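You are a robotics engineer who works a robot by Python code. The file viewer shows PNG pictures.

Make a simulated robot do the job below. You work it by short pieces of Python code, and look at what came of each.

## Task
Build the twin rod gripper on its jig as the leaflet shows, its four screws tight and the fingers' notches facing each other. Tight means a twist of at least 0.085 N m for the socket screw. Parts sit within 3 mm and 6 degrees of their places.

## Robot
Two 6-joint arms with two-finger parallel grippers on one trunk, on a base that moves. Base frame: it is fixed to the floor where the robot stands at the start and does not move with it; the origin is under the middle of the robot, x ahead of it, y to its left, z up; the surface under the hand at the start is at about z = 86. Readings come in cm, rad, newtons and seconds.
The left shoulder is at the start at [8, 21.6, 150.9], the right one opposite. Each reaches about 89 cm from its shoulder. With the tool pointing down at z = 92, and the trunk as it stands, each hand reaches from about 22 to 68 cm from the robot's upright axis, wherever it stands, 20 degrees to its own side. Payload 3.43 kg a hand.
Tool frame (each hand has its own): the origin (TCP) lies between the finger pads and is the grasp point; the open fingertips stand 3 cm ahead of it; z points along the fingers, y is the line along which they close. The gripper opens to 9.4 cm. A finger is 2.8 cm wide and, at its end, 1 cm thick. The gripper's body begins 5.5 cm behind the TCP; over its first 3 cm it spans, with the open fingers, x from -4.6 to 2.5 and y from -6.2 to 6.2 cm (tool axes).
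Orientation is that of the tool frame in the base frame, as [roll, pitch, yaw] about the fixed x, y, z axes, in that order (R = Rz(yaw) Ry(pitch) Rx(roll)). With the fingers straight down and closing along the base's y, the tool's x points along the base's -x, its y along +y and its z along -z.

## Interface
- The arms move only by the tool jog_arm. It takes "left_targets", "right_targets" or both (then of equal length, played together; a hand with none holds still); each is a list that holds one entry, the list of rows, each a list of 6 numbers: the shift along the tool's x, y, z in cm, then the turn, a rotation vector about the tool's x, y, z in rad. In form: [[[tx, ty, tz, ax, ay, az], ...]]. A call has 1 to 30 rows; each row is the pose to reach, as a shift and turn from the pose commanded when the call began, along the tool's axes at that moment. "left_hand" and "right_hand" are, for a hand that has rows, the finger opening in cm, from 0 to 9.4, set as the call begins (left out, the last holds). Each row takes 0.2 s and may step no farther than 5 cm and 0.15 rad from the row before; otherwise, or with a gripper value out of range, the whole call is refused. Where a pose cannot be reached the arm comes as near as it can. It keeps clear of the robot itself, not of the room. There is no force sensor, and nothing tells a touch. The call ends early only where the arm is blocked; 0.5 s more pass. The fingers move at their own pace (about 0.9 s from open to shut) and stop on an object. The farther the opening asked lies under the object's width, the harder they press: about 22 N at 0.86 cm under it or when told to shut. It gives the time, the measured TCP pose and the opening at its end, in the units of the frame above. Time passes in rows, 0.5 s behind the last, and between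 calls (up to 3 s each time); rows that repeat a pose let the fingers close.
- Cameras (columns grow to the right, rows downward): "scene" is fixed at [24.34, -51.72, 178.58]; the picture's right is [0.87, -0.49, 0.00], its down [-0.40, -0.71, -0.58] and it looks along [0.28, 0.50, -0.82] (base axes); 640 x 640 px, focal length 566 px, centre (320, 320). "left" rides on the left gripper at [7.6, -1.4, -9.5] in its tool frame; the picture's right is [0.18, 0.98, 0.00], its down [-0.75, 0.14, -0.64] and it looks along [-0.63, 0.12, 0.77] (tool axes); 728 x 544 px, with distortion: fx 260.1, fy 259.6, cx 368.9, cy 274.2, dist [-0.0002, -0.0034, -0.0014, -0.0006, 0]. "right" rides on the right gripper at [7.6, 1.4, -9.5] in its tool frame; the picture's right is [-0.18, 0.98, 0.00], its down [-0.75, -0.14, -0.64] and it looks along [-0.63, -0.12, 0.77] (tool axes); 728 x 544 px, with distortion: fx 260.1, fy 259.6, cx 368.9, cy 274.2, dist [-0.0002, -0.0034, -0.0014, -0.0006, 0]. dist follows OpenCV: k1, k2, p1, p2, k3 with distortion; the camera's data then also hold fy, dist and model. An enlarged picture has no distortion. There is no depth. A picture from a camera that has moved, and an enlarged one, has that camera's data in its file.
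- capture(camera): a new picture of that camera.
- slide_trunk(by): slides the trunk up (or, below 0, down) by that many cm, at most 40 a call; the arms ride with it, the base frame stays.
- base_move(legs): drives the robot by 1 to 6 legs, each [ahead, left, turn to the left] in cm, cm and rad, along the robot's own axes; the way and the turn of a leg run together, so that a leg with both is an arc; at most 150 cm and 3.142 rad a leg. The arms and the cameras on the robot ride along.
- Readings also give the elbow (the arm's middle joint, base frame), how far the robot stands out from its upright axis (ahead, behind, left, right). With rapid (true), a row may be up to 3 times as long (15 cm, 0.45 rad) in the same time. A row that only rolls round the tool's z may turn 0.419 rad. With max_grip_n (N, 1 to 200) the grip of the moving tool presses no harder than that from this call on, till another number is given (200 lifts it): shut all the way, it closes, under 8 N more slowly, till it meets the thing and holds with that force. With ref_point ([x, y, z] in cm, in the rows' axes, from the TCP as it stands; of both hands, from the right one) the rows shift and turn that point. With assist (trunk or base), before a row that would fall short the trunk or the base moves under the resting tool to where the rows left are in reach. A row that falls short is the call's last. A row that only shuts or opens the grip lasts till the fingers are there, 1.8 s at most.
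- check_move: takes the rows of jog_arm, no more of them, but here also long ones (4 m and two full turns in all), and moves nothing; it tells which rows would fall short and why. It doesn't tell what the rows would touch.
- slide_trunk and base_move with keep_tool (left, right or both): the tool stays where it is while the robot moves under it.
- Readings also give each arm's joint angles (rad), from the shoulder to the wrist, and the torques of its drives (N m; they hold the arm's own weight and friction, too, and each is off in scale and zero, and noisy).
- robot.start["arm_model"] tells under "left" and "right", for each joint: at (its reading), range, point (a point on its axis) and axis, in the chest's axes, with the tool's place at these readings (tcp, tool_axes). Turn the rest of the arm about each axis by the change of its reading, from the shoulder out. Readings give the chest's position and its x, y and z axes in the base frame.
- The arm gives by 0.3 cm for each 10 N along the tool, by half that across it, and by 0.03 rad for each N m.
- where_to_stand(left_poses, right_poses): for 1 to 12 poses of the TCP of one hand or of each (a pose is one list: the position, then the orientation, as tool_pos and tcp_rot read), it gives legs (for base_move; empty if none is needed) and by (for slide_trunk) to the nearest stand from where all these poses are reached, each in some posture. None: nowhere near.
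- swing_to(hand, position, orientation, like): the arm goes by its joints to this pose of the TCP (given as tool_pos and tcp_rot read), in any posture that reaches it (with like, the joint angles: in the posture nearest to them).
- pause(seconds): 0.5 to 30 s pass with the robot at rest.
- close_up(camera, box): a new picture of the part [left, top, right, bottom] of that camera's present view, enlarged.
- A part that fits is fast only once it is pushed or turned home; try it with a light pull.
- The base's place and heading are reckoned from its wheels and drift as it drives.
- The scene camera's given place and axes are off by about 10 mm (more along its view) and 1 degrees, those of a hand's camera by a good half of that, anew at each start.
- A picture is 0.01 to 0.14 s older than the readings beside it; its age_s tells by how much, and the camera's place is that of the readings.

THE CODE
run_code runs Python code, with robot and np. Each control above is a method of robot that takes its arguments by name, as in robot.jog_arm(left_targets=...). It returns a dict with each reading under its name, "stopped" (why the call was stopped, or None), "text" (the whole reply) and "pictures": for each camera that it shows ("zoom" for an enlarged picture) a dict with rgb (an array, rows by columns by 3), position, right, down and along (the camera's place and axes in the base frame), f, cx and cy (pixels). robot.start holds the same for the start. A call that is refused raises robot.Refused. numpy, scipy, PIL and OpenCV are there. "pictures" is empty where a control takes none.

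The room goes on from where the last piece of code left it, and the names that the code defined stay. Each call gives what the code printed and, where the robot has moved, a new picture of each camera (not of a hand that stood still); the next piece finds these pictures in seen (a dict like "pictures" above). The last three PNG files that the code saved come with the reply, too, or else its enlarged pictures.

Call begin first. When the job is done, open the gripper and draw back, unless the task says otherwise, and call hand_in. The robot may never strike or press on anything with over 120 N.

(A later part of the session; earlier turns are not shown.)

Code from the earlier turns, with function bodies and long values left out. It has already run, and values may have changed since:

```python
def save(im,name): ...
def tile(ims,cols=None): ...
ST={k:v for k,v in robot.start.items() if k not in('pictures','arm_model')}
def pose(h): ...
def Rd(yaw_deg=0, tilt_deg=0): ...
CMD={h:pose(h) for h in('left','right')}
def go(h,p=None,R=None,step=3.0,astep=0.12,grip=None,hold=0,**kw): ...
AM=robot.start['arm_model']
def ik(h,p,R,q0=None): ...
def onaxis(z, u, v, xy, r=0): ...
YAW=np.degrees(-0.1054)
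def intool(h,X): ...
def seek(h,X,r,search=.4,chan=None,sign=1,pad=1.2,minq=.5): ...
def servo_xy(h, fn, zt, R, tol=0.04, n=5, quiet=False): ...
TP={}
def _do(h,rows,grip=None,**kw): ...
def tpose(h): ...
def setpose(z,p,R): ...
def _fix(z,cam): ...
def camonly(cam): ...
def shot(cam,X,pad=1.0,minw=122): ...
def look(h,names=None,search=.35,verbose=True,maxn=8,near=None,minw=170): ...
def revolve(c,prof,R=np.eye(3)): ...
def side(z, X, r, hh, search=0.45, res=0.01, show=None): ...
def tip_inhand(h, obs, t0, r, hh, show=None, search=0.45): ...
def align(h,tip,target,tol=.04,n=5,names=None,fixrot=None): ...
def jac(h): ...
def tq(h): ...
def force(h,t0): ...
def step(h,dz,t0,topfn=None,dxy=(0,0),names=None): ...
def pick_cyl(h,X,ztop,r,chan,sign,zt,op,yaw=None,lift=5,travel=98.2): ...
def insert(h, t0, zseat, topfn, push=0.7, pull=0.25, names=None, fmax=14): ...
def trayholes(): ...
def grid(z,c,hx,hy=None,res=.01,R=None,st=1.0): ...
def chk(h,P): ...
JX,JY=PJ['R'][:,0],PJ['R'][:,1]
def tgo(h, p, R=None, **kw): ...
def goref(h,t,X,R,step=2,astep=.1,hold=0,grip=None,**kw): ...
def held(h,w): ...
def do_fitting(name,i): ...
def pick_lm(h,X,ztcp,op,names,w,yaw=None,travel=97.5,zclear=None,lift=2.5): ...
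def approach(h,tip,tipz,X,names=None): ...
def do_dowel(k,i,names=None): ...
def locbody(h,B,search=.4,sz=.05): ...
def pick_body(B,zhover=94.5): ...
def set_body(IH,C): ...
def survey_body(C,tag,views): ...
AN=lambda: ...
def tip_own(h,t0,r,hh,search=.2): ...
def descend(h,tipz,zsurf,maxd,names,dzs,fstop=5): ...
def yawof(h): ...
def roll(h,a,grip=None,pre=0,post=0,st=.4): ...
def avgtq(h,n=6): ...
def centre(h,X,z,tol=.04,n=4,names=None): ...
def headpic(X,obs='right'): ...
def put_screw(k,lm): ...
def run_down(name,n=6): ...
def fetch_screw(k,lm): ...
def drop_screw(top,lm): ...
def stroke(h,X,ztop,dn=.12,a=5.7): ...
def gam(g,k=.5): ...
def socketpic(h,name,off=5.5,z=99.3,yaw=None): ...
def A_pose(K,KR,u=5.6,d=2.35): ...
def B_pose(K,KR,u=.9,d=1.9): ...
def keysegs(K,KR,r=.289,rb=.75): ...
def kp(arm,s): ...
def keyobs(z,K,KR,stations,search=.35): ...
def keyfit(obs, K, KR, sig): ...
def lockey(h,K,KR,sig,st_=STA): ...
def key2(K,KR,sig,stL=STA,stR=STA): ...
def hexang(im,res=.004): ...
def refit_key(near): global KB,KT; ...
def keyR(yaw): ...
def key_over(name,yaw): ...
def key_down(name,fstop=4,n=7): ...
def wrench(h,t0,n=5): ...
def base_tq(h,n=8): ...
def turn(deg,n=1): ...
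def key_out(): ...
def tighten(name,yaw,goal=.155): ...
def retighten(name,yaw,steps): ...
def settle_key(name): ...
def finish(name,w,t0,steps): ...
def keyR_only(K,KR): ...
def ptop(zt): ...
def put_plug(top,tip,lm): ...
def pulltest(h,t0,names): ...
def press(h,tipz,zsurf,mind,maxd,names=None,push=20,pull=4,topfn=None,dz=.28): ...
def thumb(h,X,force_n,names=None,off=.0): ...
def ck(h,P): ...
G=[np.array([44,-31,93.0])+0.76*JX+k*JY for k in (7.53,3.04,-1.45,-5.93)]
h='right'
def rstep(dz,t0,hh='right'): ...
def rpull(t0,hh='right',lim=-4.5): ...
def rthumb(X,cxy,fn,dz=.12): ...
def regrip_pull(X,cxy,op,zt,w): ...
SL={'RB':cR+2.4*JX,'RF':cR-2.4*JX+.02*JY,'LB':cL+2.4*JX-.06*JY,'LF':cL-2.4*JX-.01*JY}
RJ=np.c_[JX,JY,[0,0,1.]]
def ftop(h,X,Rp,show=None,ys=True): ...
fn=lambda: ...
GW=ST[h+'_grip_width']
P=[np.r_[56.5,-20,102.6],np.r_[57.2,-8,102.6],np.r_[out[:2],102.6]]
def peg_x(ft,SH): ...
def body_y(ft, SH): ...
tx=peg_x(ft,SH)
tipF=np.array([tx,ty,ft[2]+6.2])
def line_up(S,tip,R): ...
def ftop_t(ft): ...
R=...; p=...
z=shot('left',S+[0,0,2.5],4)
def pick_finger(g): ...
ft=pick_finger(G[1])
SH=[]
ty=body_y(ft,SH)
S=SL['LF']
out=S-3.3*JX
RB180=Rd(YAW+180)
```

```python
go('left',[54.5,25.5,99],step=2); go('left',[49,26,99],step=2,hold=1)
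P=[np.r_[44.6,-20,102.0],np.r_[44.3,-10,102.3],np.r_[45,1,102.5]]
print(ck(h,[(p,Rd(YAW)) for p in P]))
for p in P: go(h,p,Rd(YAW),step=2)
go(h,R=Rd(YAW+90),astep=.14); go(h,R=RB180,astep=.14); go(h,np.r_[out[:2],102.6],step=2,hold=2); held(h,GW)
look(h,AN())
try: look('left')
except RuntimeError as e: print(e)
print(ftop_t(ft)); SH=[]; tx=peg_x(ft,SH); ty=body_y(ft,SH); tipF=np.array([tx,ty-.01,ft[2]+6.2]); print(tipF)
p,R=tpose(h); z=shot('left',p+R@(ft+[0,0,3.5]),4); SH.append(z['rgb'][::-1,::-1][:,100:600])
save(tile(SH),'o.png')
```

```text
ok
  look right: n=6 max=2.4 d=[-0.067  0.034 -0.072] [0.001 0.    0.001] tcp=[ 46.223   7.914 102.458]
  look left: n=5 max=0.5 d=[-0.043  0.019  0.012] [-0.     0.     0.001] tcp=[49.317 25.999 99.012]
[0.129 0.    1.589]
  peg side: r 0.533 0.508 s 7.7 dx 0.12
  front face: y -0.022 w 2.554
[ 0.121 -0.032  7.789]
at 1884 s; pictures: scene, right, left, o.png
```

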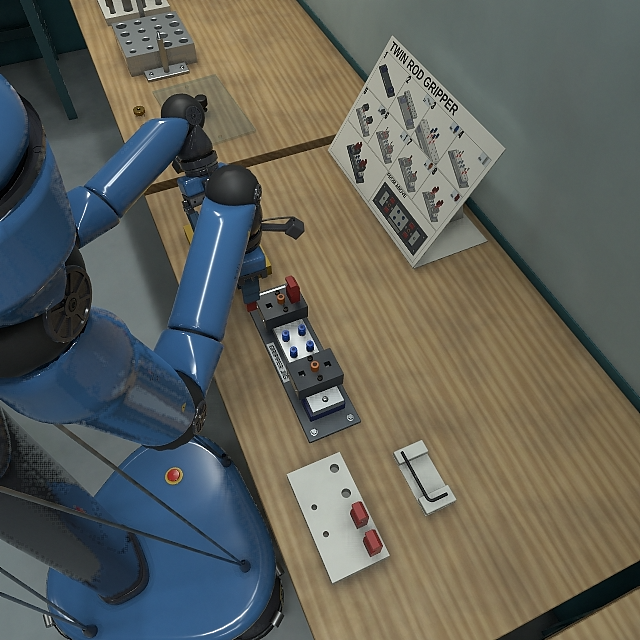

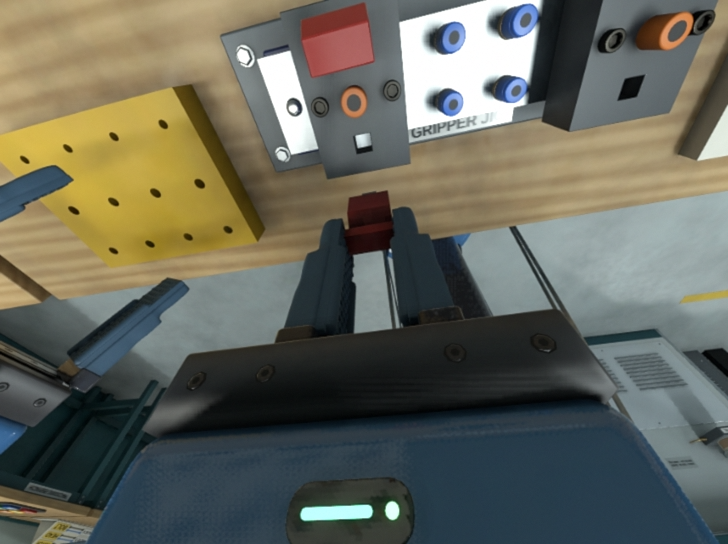

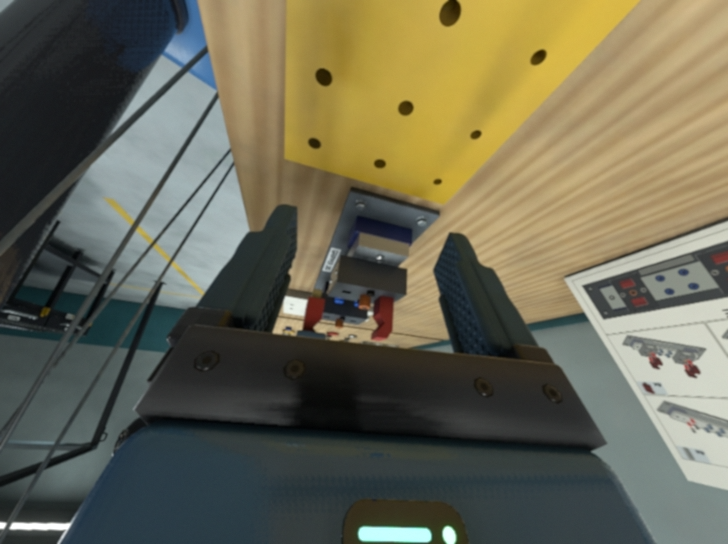

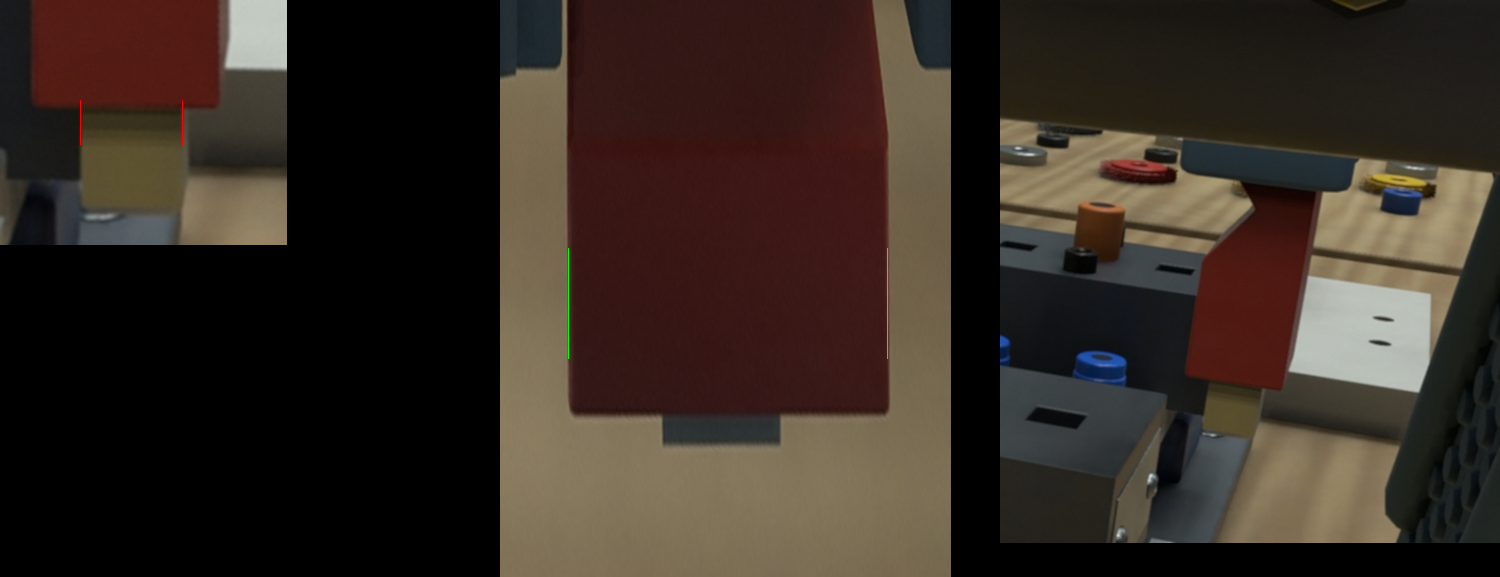

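```python
ft0=ft.copy(); ft=ft+[0,0,.19]
print(ftop_t(ft), ST[h+'_grip_width'])
go(h,CMD[h][0]+[0,0,.2],hold=3); look(h,AN()); print(ftop_t(ft), ST[h+'_grip_width'])
SH=[]; tx=peg_x(ft,SH); ty=body_y(ft,SH)
p,R=tpose(h); z=shot('left',p+R@(ft+[0,0,3.5]),4)
Rv=np.c_[[0,0,1.],JX,np.cross([0,0,1.],JX)]
SH.append(grid(z,p+R@(ft+[0,1.27,4]),3.2,2.2,.012,Rv,.5))
print(p+R@(ft+[0,1.27,4]),p+R@(ft+[0,-1.27,4]))
SH.append(grid(z,p+R@(ft+[0,-1.27,4]),3.2,2.2,.012,Rv,.5))
save(tile(SH),'o.png')
```

```text
[-0.001 -0.     1.779] 2.52
  look right: n=6 max=2.2 d=[-0.01  -0.054 -0.01 ] [ 0.    -0.001  0.002] tcp=[ 46.25    7.936 102.7  ]
[-0.001  0.     1.779] 2.52
  peg side: r 0.534 0.544 s 7.8 dx 0.084
  front face: y -0.023 w 2.556
[46.093  6.662 96.924] [46.367  9.187 96.918]
at 1885 s; pictures: scene, o.png
```

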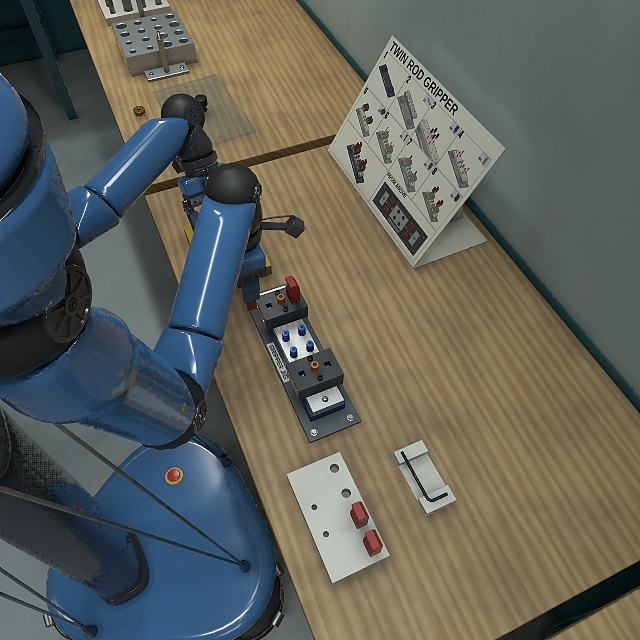

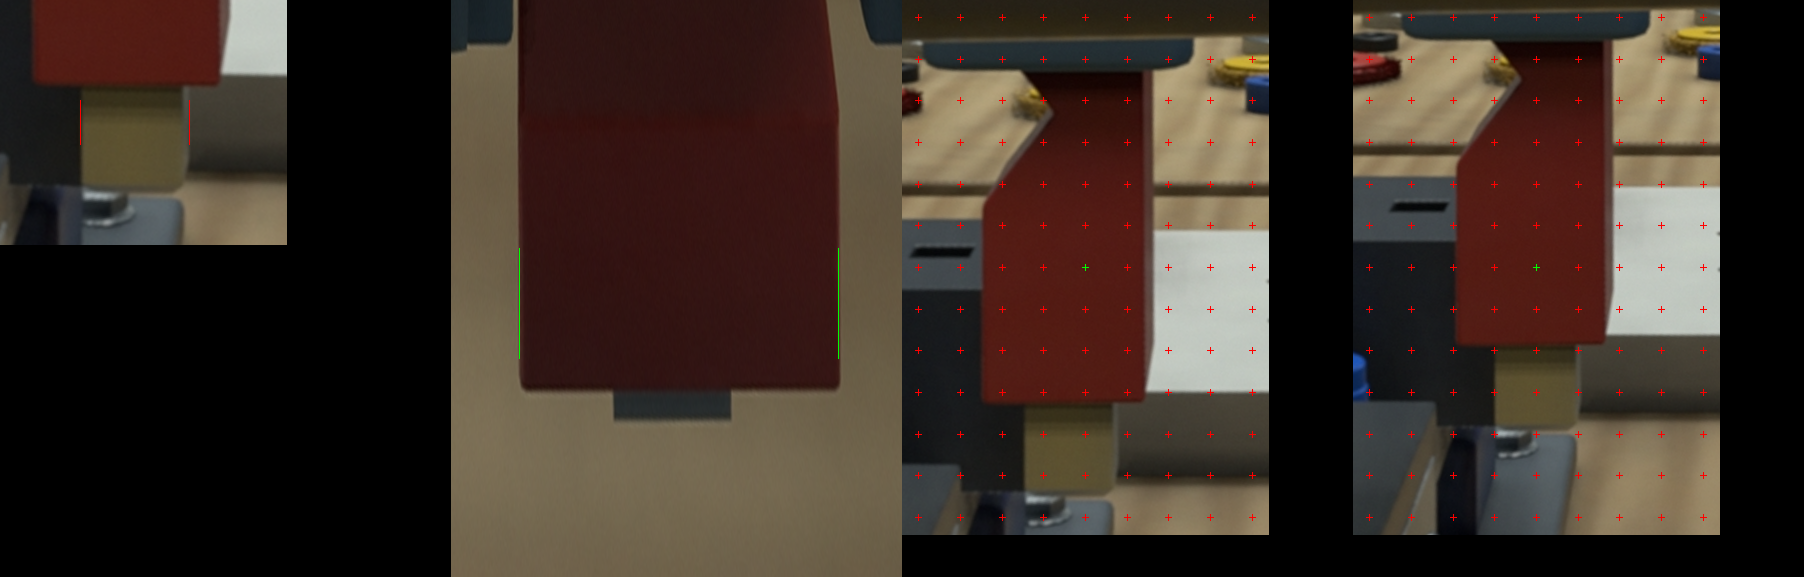

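```python
tipF=np.array([.045,-.03,ft[2]+6.2])
line_up(S,tipF,RB180); held(h,GW)
t0=tq(h)
for dz in(.2,.2,.2):
    p,R=step(h,-dz,t0,lambda:ftop_t(ft),names=AN())
    if force(h,t0)[2]>4: break
print('depth',S[2]-(p[2]-tipF[2]))
z=shot('left',S+[0,0,1.5],3); save(z['rgb'][::-1,::-1],'o.png')
```

```text
align err [-0.026  0.074] tip z 94.655 n 6
  rot err [ 0.09 -0.4  -0.1 ]
   align err [-0.022  0.065] tip z 94.177 n 6
   align err [-0.008 -0.033] tip z 94.204 n 6
   cmd z 102.09 true [ 49.631   7.352 102.015] F [-0.8 -0.4  0.9] top [-0.003 -0.     1.779]
   cmd z 101.89 true [ 49.583   7.317 101.832] F [-0.1  0.1  1.4] top [-0.003 -0.     1.779]
   cmd z 101.69 true [ 49.607   7.333 101.659] F [-0.5  0.1 -0.3] top [-0.002  0.     1.779]
depth 0.300193036828972
at 1891 s; pictures: scene, right, o.png
```

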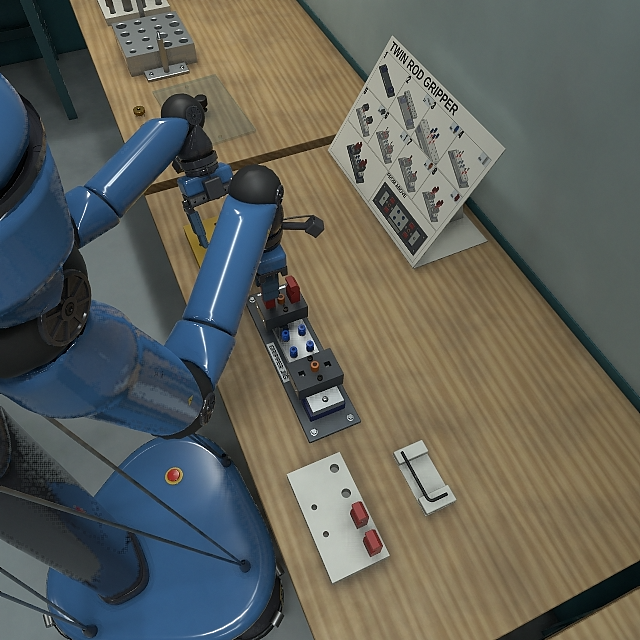

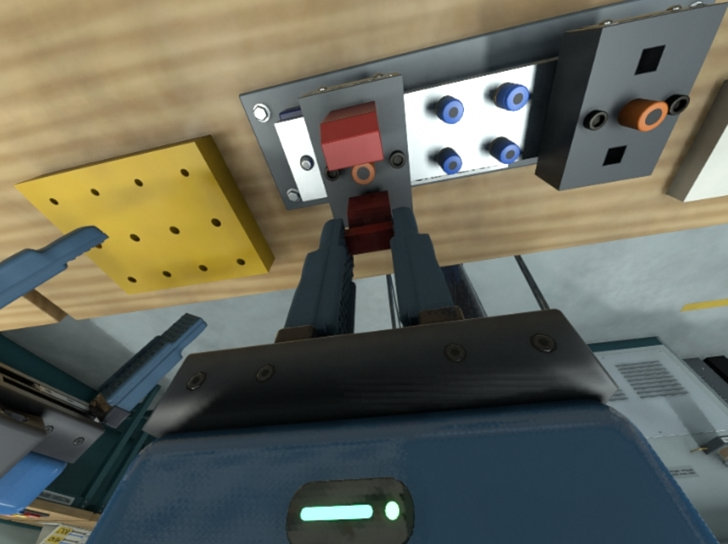

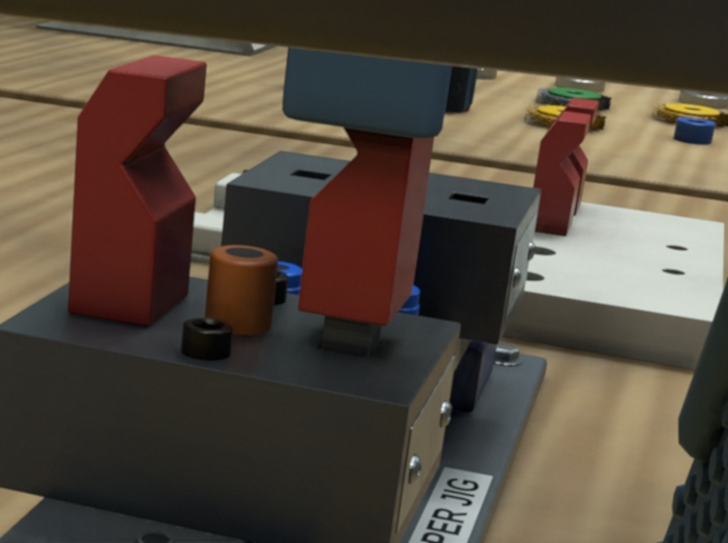

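```python
d=press(h,tipF[2],S[2],.95,1.6,names=AN(),push=17,pull=4,topfn=lambda:ftop_t(ft),dz=.25)
z=shot('left',S+[1,0,1.5],3.5); save(z['rgb'][::-1,::-1],'o.png')
```

```text
cmd z 101.44 true [ 49.566   7.365 101.36 ] F [ 0.1 -0.3  0.1] top [-0.003 -0.     1.779]
   cmd z 101.19 true [ 49.588   7.331 101.134] F [-0.2 -0.2  0.3] top [-0.003  0.     1.779]
   cmd z 100.94 true [ 49.626   7.351 100.933] F [ 0.  -0.1  0.4] top [-0.003  0.     1.779]
   cmd z 100.69 true [ 49.636   7.358 100.807] F [ 1.4 -1.8  2.4] top [-0.001  0.     1.779]
   cmd z 100.44 true [ 49.637   7.361 100.812] F [ 1.6 -3.2  8.2] top [-0.001  0.     1.779]
   cmd z 100.13 true [ 49.643   7.365 100.798] F [-1.  -3.1 13.7] top [-0.001  0.     1.779]
  depth 1.161
  pull F 0.4 rise 0.42 LOOSE?
at 1902 s; pictures: scene, right, o.png
```

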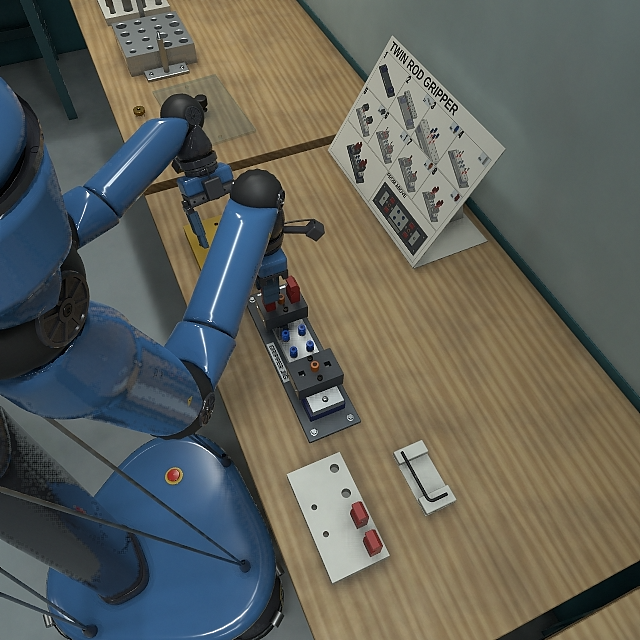

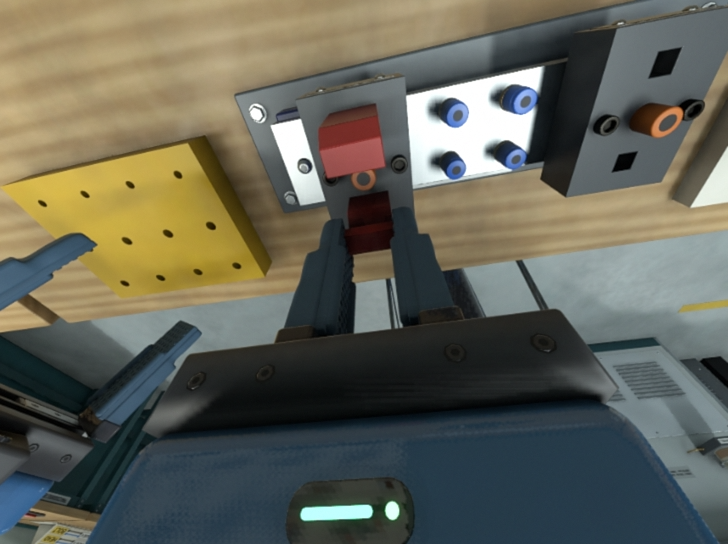

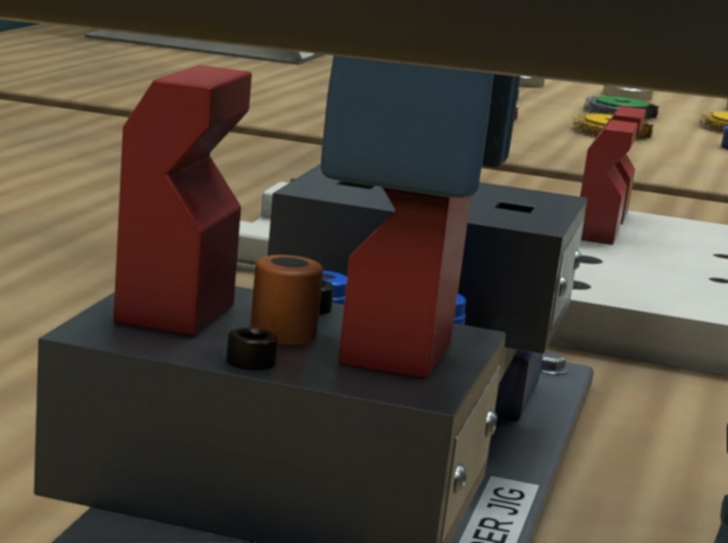

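```python
t0=tq(h); rstep(-.15,t0)
cxy=CMD[h][0][:2].copy(); TOP=S+[0,0,5.0]
go(h,grip=3.4,hold=4); go(h,np.r_[cxy,102.7],step=.8,hold=1); print(look(h,AN())[0]-TOP)
def fthumb(TOP,cxy,fn):
    go(h,np.r_[cxy,TOP[2]+3.7],step=1); go(h,grip=0,hold=6); go(h,np.r_[cxy,TOP[2]+3.35],step=.5,hold=2); t0=tq(h); Fm=0
    for i in range(14):
        go(h,CMD[h][0]+[0,0,-.22],step=.15,hold=2); F=force(h,t0); Fm=F[2]
        if Fm>fn-2.5: break
        if pose(h)[0][2]<TOP[2]+2.6: print('slid'); break
    print('  thumb F',np.round(F,1),'cmd z',round(CMD[h][0][2],2),'tips over nominal top',round(look(h,AN(),verbose=False)[0][2]-3-TOP[2],3))
    go(h,np.r_[cxy,TOP[2]+3.7],step=.7)
def fpull(TOP,cxy):
    go(h,grip=3.4,hold=5); go(h,np.r_[cxy,TOP[2]+1.65],step=.8,hold=2)
    align(h,np.zeros(3),TOP,tol=.07,n=2,names=AN())
    t0=tq(h); go(h,grip=0,hold=6); held(h,GW); print('  F at grip',np.round(force(h,t0),1))
    ok=pulltest(h,t0,AN()); go(h,grip=3.4,hold=4); go(h,np.r_[CMD[h][0][:2],TOP[2]+3.7],step=1); return ok
fthumb(TOP,cxy,26); fpull(TOP,cxy)
z=shot('left',S+[1,0,1.5],3.5); save(z['rgb'][::-1,::-1],'o.png')
```

```text
cmd z 100.46 read [ 49.69   7.39 100.87] F [ 0.7 -1.7  3.4]
  look right: n=6 max=2.1 d=[-0.121  0.042 -0.069] [ 0.     0.001 -0.001] tcp=[ 49.559   7.382 102.601]
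[-0.084 -0.004  3.621]
  thumb F [-0.2 -2.7 25.7] cmd z 100.79 tips over nominal top 0.034
   align err [0.126 0.075] tip z 100.478 n 6
   align err [-0.069  0.02 ] tip z 100.557 n 6
   align err [-0.019 -0.035] tip z 100.601 n 6
  F at grip [-0.2 -2.5  0. ]
  pull F -0.0 rise 0.322 LOOSE?
at 1927 s; pictures: scene, right, o.png
```

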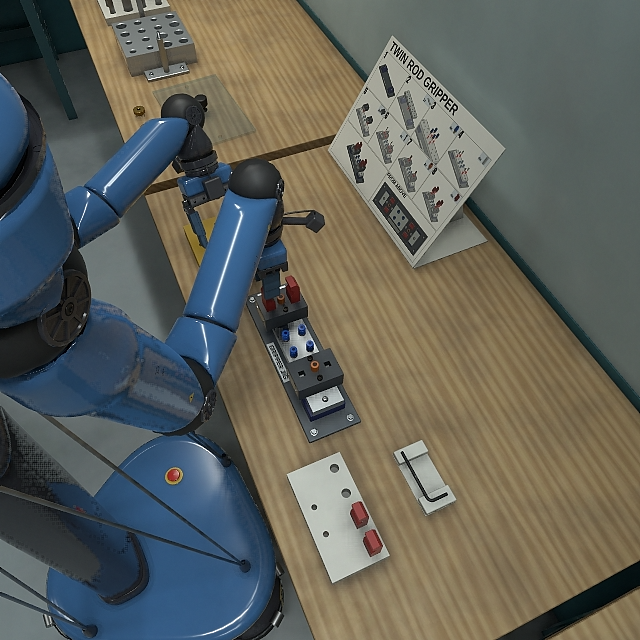

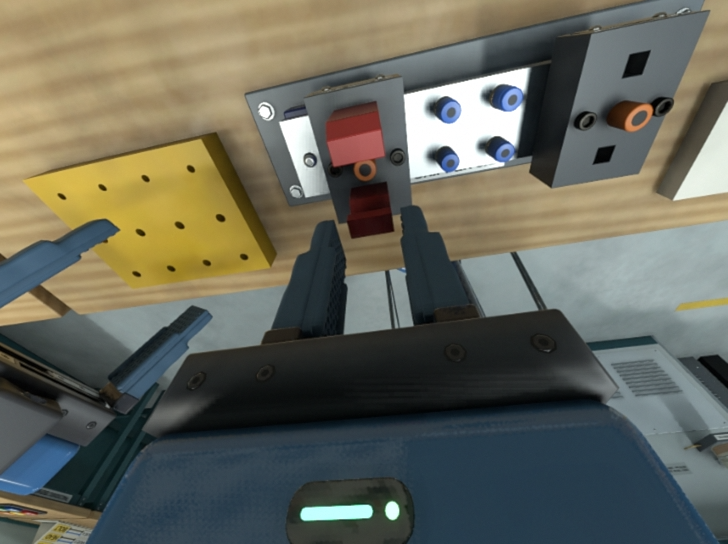

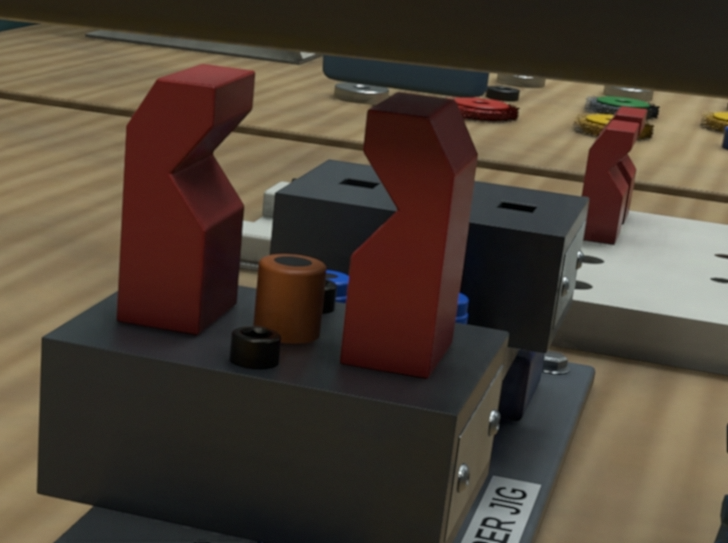

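```python
TOPB=SL['LB']+[0,0,5.0]
cB=CMD[h][0][:2]+(SL['LB']-SL['LF'])[:2]
go(h,np.r_[cB,102.7],step=1.5,hold=1)
fpull(TOPB,cB)
z=shot('left',S+[2.4,0,1.5],4); save(z['rgb'][::-1,::-1],'o.png')
```

```text
align err [ 0.102 -0.086] tip z 100.582 n 5
   align err [-0.09  -0.034] tip z 100.489 n 5
   align err [-0.06   0.051] tip z 100.559 n 5
  F at grip [ 0.1 -0.9 -0.3]
  pull F -1.2 rise 0.318 LOOSE?
at 1939 s; pictures: scene, right, o.png
```

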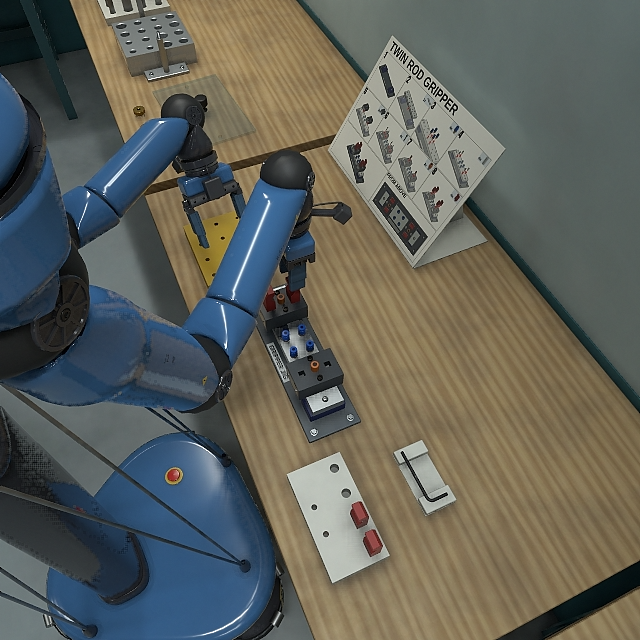

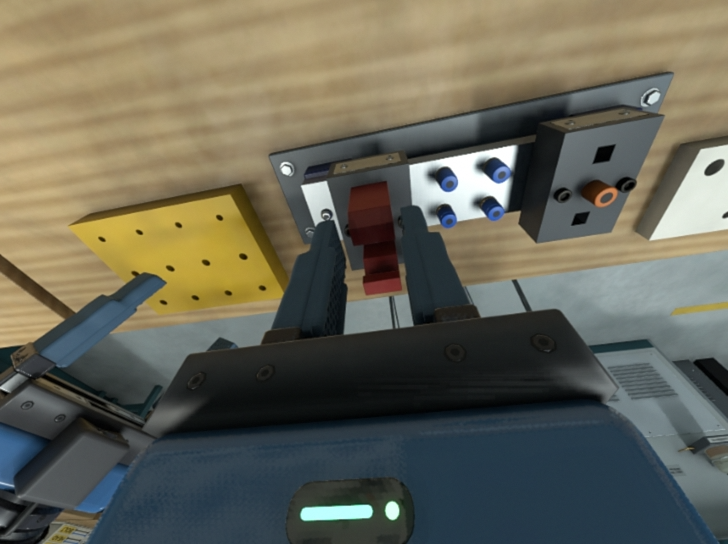

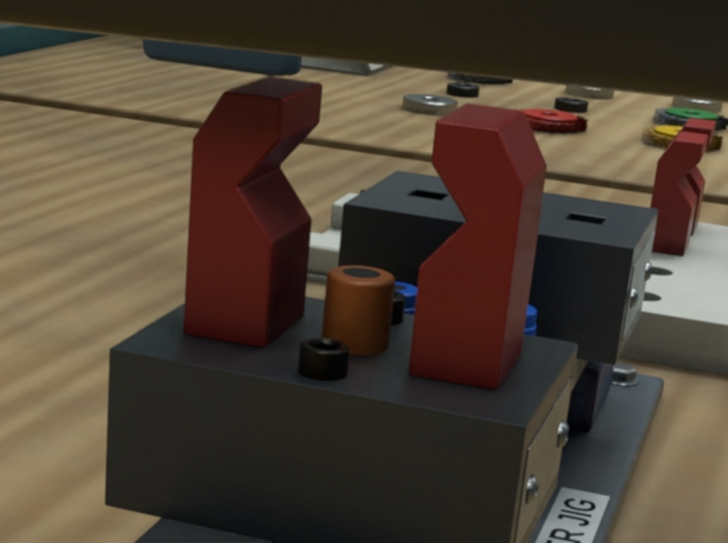

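```python
def watch_pull(Xw,t0,n=5,dz=.1,pad=3.0,lim=-9):
    ims=[]; zc=CMD[h][0][2]; z0=look(h,AN(),verbose=False)[0][2]
    ims.append(shot('left',Xw,pad)['rgb'][::-1,::-1])
    for i in range(n):
        go(h,CMD[h][0]+[0,0,dz],hold=2); F=force(h,t0); r=look(h,AN(),verbose=False)[0][2]-z0
        print(f'   cmd +{CMD[h][0][2]-zc:.2f} rise {r:.3f} read {pose(h)[0][2]:.2f} F {np.round(F,1)}')
        if F[2]<lim or r>.3: break
    ims.append(shot('left',Xw,pad)['rgb'][::-1,::-1])
    go(h,np.r_[CMD[h][0][:2],zc],step=.2,hold=2); return ims
go(h,np.r_[CMD[h][0][:2],TOPB[2]+1.65],step=.8,hold=2); align(h,np.zeros(3),TOPB,tol=.07,n=2,names=AN())
t0=tq(h); go(h,grip=0,hold=6); held(h,GW)
ims=watch_pull(SL['LB']+[-1,0,0],t0); save(tile(ims),'o.png')
```

```text
align err [0.089 0.066] tip z 100.456 n 5
   align err [-0.068  0.026] tip z 100.554 n 5
   align err [-0.015 -0.031] tip z 100.497 n 5
   cmd +0.10 rise -0.005 read 100.66 F [-0.3 -0.2 -0.9]
   cmd +0.20 rise -0.017 read 100.66 F [-1.7 -1.8 -4.6]
   cmd +0.30 rise -0.009 read 100.66 F [-1.9 -0.6 -6.5]
   cmd +0.40 rise 0.427 read 101.04 F [-0.8 -0.4 -1. ]
at 1947 s; pictures: scene, right, o.png
```

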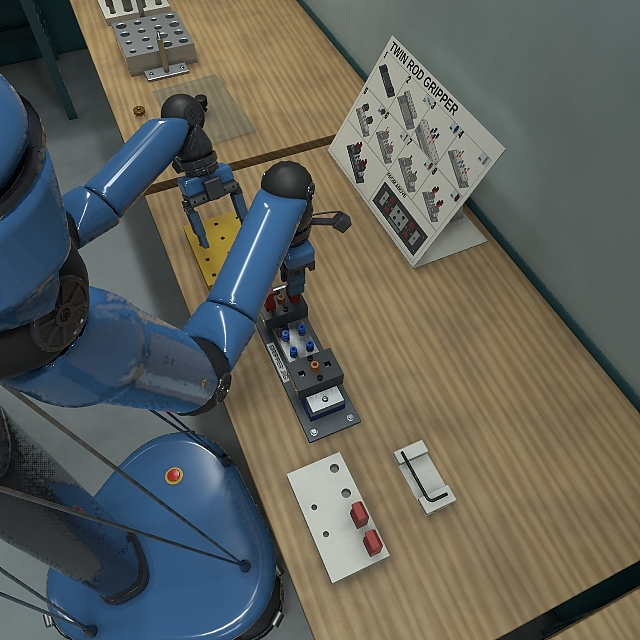

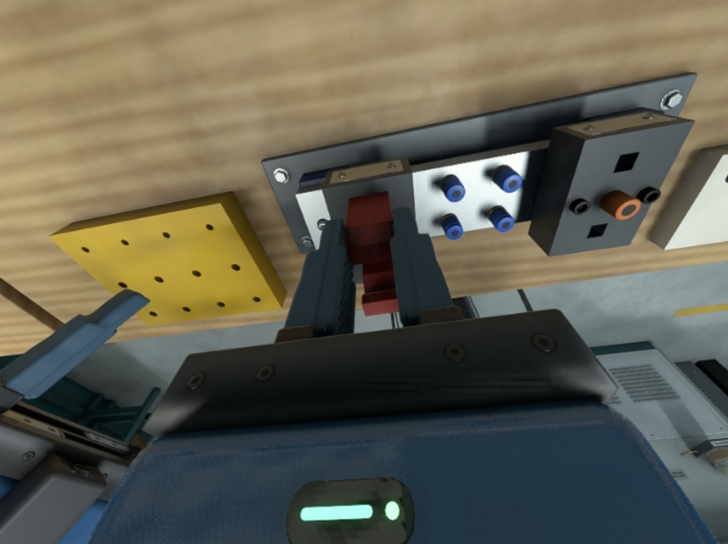

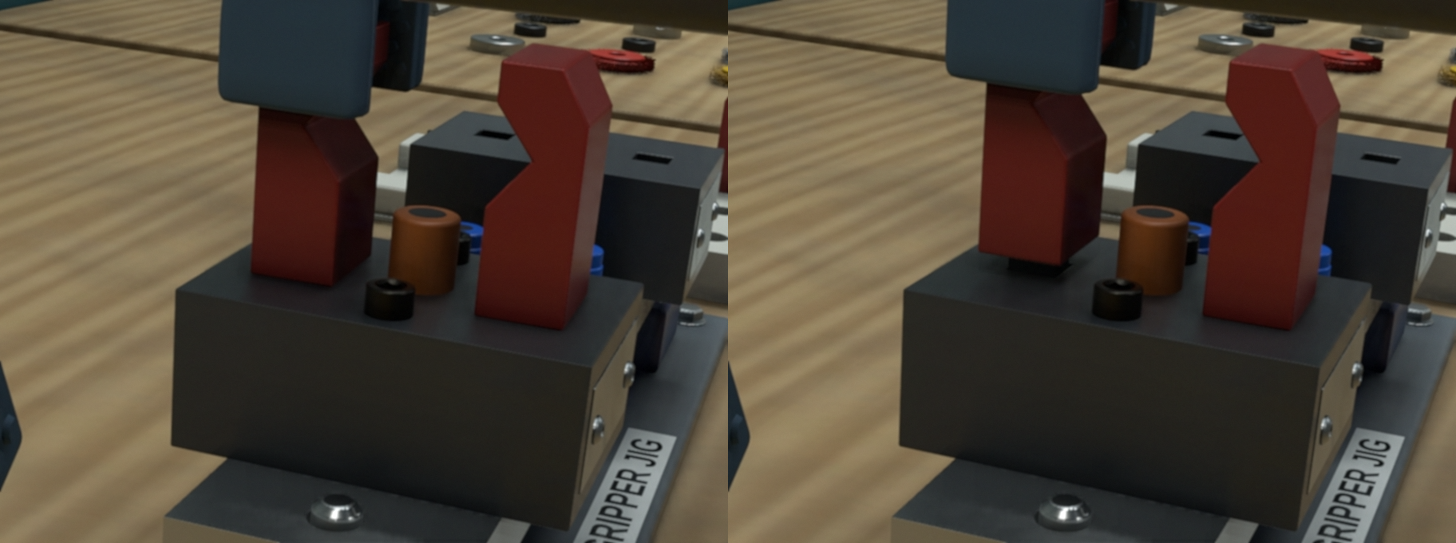

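```python
print('back',look(h,AN(),verbose=False)[0], force(h,t0))
for dz in(.2,.2): step(h,-dz,t0,names=AN())
go(h,CMD[h][0]+[0,0,.3],hold=2); go(h,grip=3.4,hold=5)
for rep in range(2):
    go(h,CMD[h][0]+[0,0,.6],hold=1); go(h,CMD[h][0]+[0,0,-.6],step=.6,hold=2)
    t1=tq(h); print('free air'); ims=watch_pull(SL['LB']+[-1,0,0],t1)
save(tile(ims),'o.png')
```

```text
back [ 54.407   6.823 100.568] [-0.086 -0.28  -0.331]
   cmd z 100.43 true [ 54.392   6.826 100.573] F [-1.  -0.9  3.5]
   cmd z 100.23 true [ 54.392   6.826 100.571] F [-1.3 -2.   7.6]
free air
   cmd +0.10 rise 0.117 read 100.48 F [-0.1 -0.3 -0.1]
   cmd +0.20 rise 0.223 read 100.47 F [ 0.   0.  -0.9]
   cmd +0.30 rise 0.320 read 100.77 F [-0.1 -0.   0.7]
free air
   cmd +0.10 rise 0.094 read 100.57 F [-0.4 -0.3  0.6]
   cmd +0.20 rise 0.167 read 100.63 F [-0.4 -0.2  1.2]
   cmd +0.30 rise 0.244 read 100.76 F [-0.2 -0.3  1.4]
   cmd +0.40 rise 0.355 read 100.91 F [-0.3 -0.1  0.3]
at 1960 s; pictures: scene, right, o.png
```

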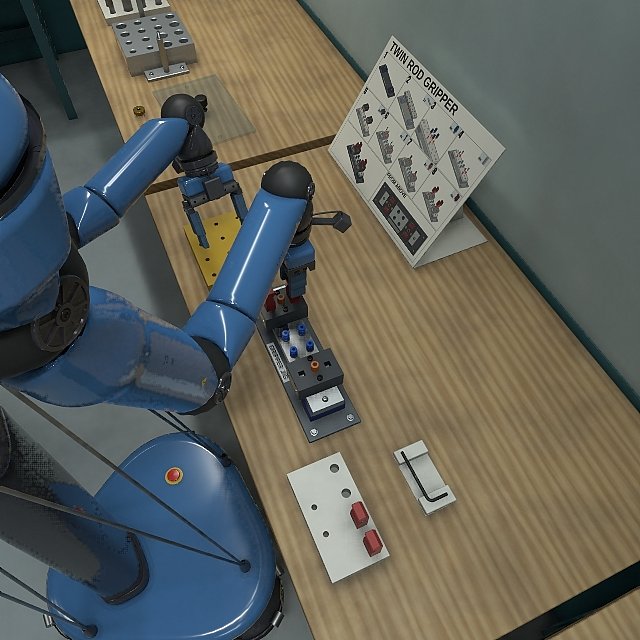

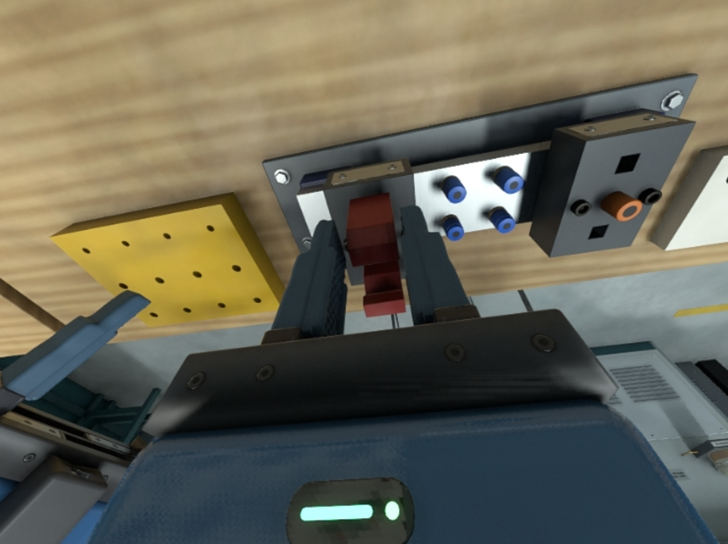

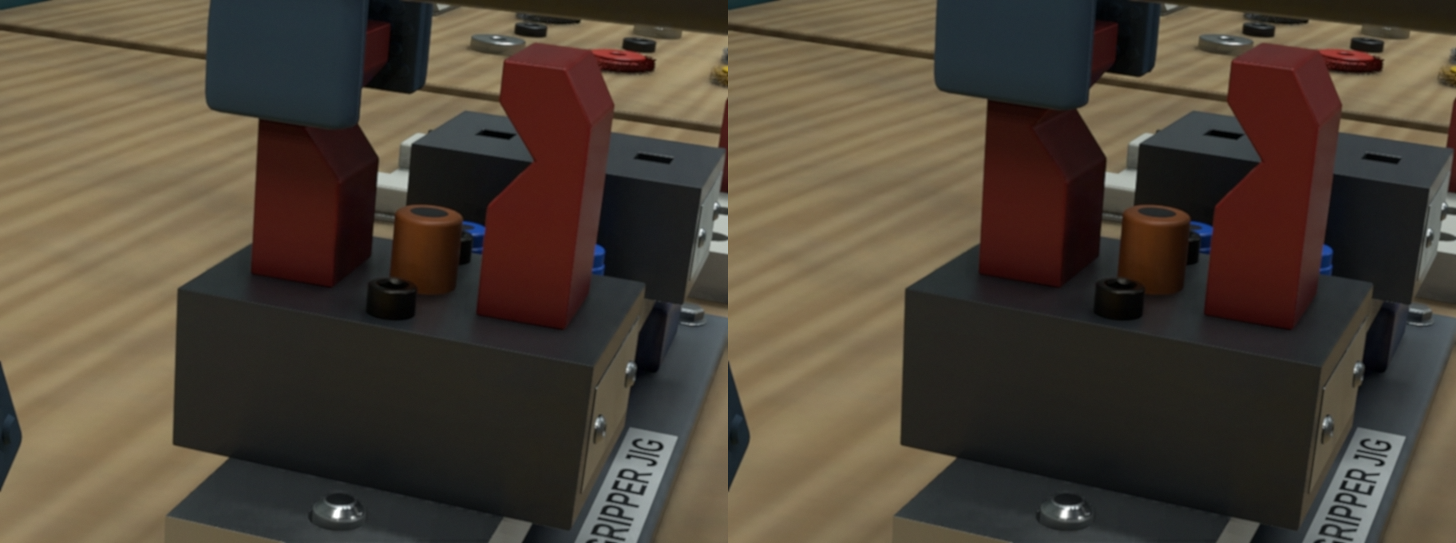

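```python
def lightpull(t0):
    z0=look(h,AN(),verbose=False)[0][2]; zc=CMD[h][0][2]
    for i in range(6):
        go(h,CMD[h][0]+[0,0,.07],hold=2); F=force(h,t0)[2]; r=look(h,AN(),verbose=False)[0][2]-z0
        print(f'    pull +{CMD[h][0][2]-zc:.2f} rise {r:.3f} F {F:.1f}')
        if F<-2.2 or r>.12: break
    go(h,np.r_[CMD[h][0][:2],zc],hold=2); ok=r<.06 and F<-2; print('  ->','FAST' if ok else 'LOOSE?'); return ok
def pushhome(t0,fn=13):
    zc=CMD[h][0][2]
    for i in range(5):
        go(h,CMD[h][0]+[0,0,-.18],step=.18,hold=2); F=force(h,t0)[2]
        if F>fn-2: break
    print('  push F',round(F,1),'z',round(look(h,AN(),verbose=False)[0][2],3)); go(h,np.r_[CMD[h][0][:2],zc],step=.3,hold=2)
def confirm(TOP):
    look(h,AN(),verbose=False); tgo(h,np.r_[TOP[:2],TOP[2]+1.62],step=.8,hold=2); align(h,np.zeros(3),TOP,tol=.07,n=2,names=AN())
    t0=tq(h); go(h,grip=0,hold=6); held(h,GW); pushhome(t0); ok=lightpull(t0); pushhome(t0,8)
    go(h,grip=3.4,hold=5); go(h,np.r_[CMD[h][0][:2],102.7],step=1,hold=1); return ok
confirm(TOPB)
go(h,np.r_[CMD[h][0][:2]+(SL['LF']-SL['LB'])[:2],102.7],step=1.5,hold=2)
confirm(SL['LF']+[0,0,5.])
z=shot('left',S+[2.4,0,1.5],4); save(z['rgb'][::-1,::-1],'o.png')
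```

```text
align err [-0.018  0.05 ] tip z 100.489 n 5
  push F 15.0 z 100.593
    pull +0.07 rise -0.011 F -0.7
    pull +0.14 rise -0.006 F -3.9
  -> FAST
  push F 7.2 z 100.593
   align err [ 0.027 -0.137] tip z 100.51 n 6
   align err [-0.045 -0.089] tip z 100.489 n 6
   align err [-0.024  0.001] tip z 100.555 n 6
  push F 13.3 z 100.529
    pull +0.07 rise 0.010 F -2.9
  -> FAST
  push F 9.4 z 100.546
at 1994 s; pictures: scene, right, o.png
```

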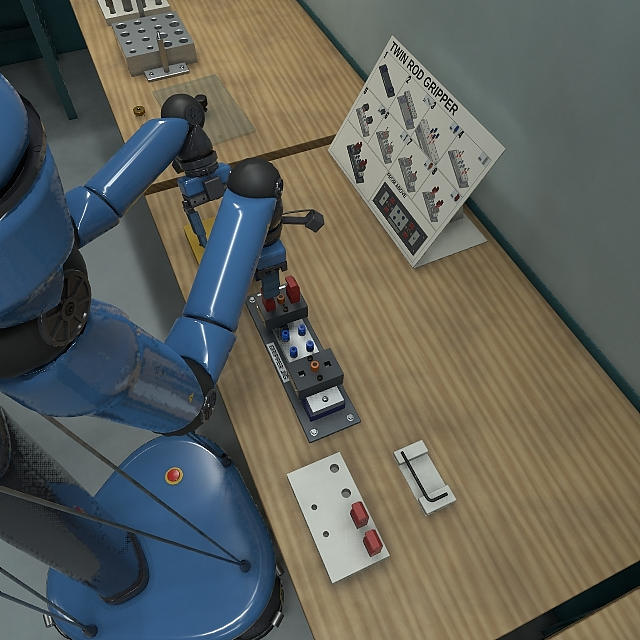

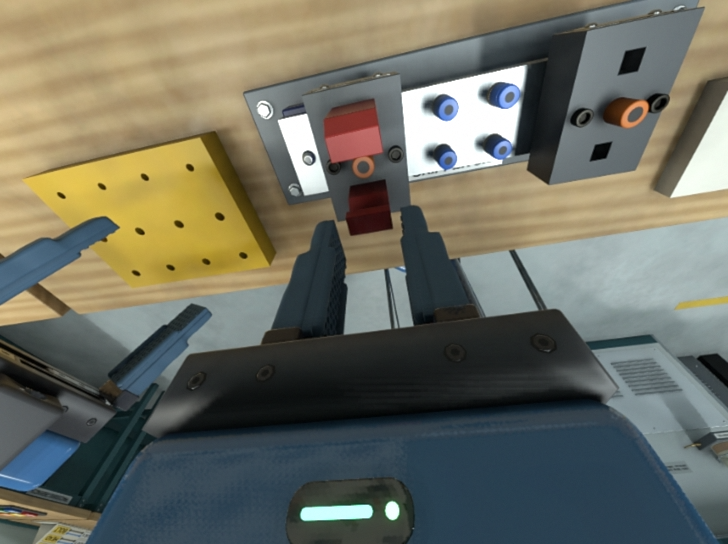

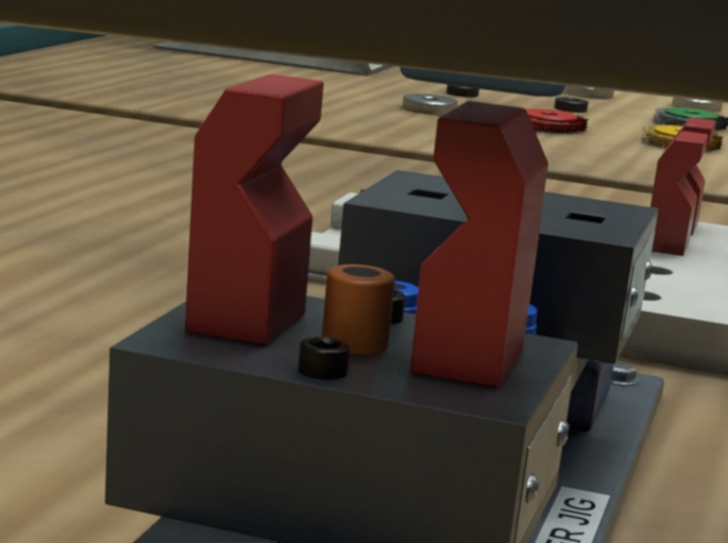

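```python
go(h,[46,0,102.6],step=2); go(h,R=Rd(YAW+90),astep=.14); go(h,R=Rd(YAW),astep=.14)
go('left',[55.5,26,99.5],step=2,hold=1)
go(h,[45,-14,102],step=2.5); go(h,[45,-26,100.5],step=2.5)
ft=pick_finger(G[2]); SH=[]; ty=body_y(ft,SH); save(SH[0],'o.png')
```

```text
{'C': array([ 44.619, -32.459,  92.999]), 'w': np.float64(2.5760468950939175), 'yaw': np.float64(-0.14449815882200653)}
  F [-0.14   0.111  0.38 ]
  pick err [-0.024 -0.041]
  top in tool [0.028 0.    1.67 ]
  F [ 0.301  0.187 -1.469]
  after lift [ 0.03 -0.    1.67]
  front face: y -0.022 w 2.542
at 2018 s; pictures: scene, right, left, o.png
```

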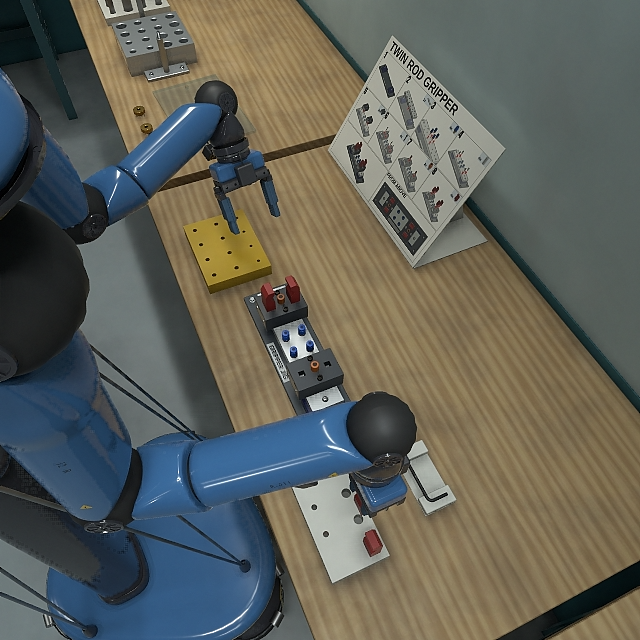

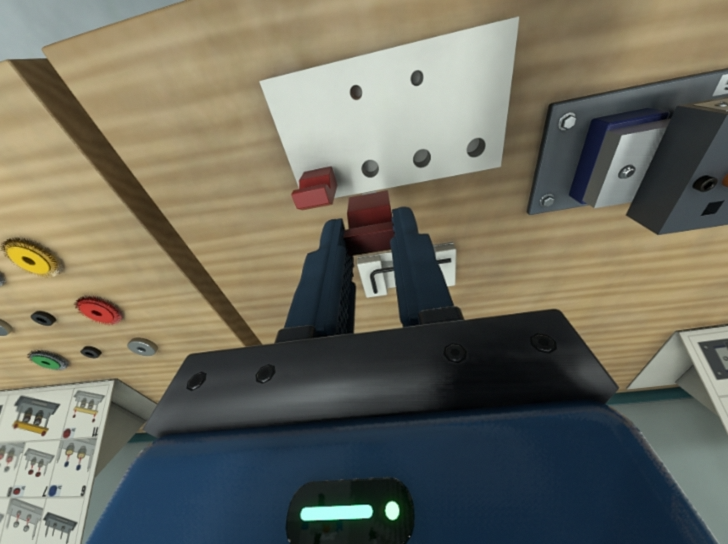

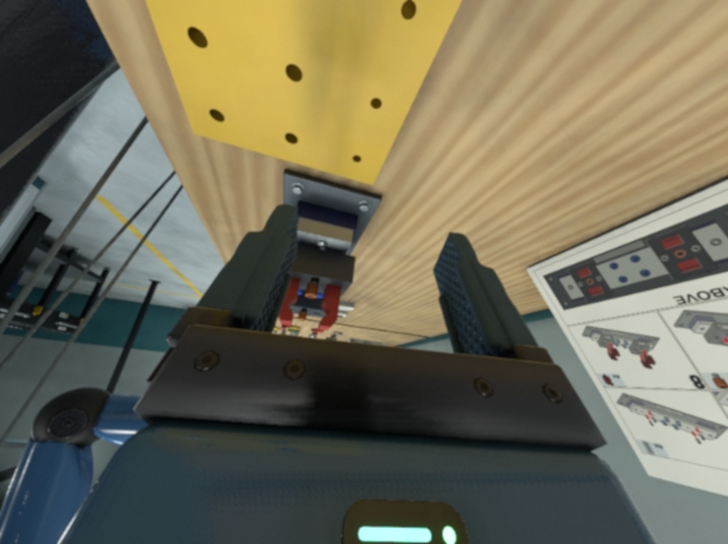

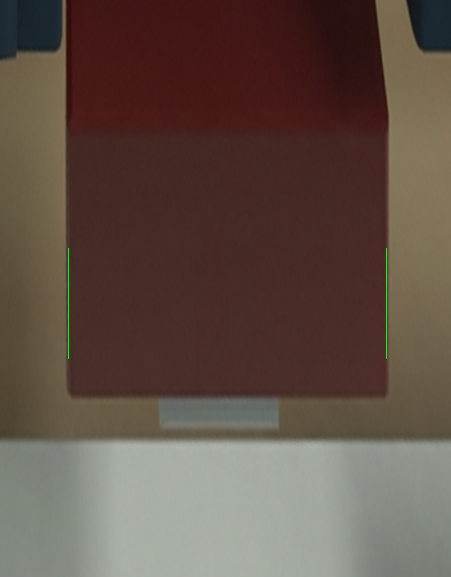

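```python
S=SL['RB']; out=S+5*JX
P=[np.r_[49,-28,102.3],np.r_[56.5,-18,102.6],np.r_[out[:2],102.6]]
print(ck(h,[(p,Rd(YAW)) for p in P]))
for p in P: go(h,p,Rd(YAW),step=2)
go(h,hold=2); held(h,GW)
look(h,AN())
try: look('left')
except RuntimeError as e: print(e)
print(ft,ftop_t(ft)); SH=[]; tx=peg_x(ft,SH); ty=body_y(ft,SH); tipF=np.array([tx,ty-.01,ft[2]+6.2]); print(tipF)
p,R=tpose(h); z=shot('left',p+R@(ft+[0,0,3.5]),4); SH.append(grid(z,p+R@(ft+[0,1.27,4]),3.2,2.2,.012,Rv,.5))
save(tile(SH),'o.png')
```

```text
ok
  look right: n=3 max=0.7 d=[-0.087  0.117  0.013] [0.    0.001 0.001] tcp=[ 57.563  -9.073 102.633]
  look left: n=4 max=0.6 d=[0.006 0.053 0.074] [0.    0.001 0.001] tcp=[55.796 26.013 99.524]
[0.028 0.    1.67 ] [0.028 0.    1.67 ]
  peg side: r 0.584 0.579 s 6.7 dx -0.028
  front face: y -0.014 w 2.567
[-0.001 -0.024  7.87 ]
at 2023 s; pictures: scene, right, o.png
```

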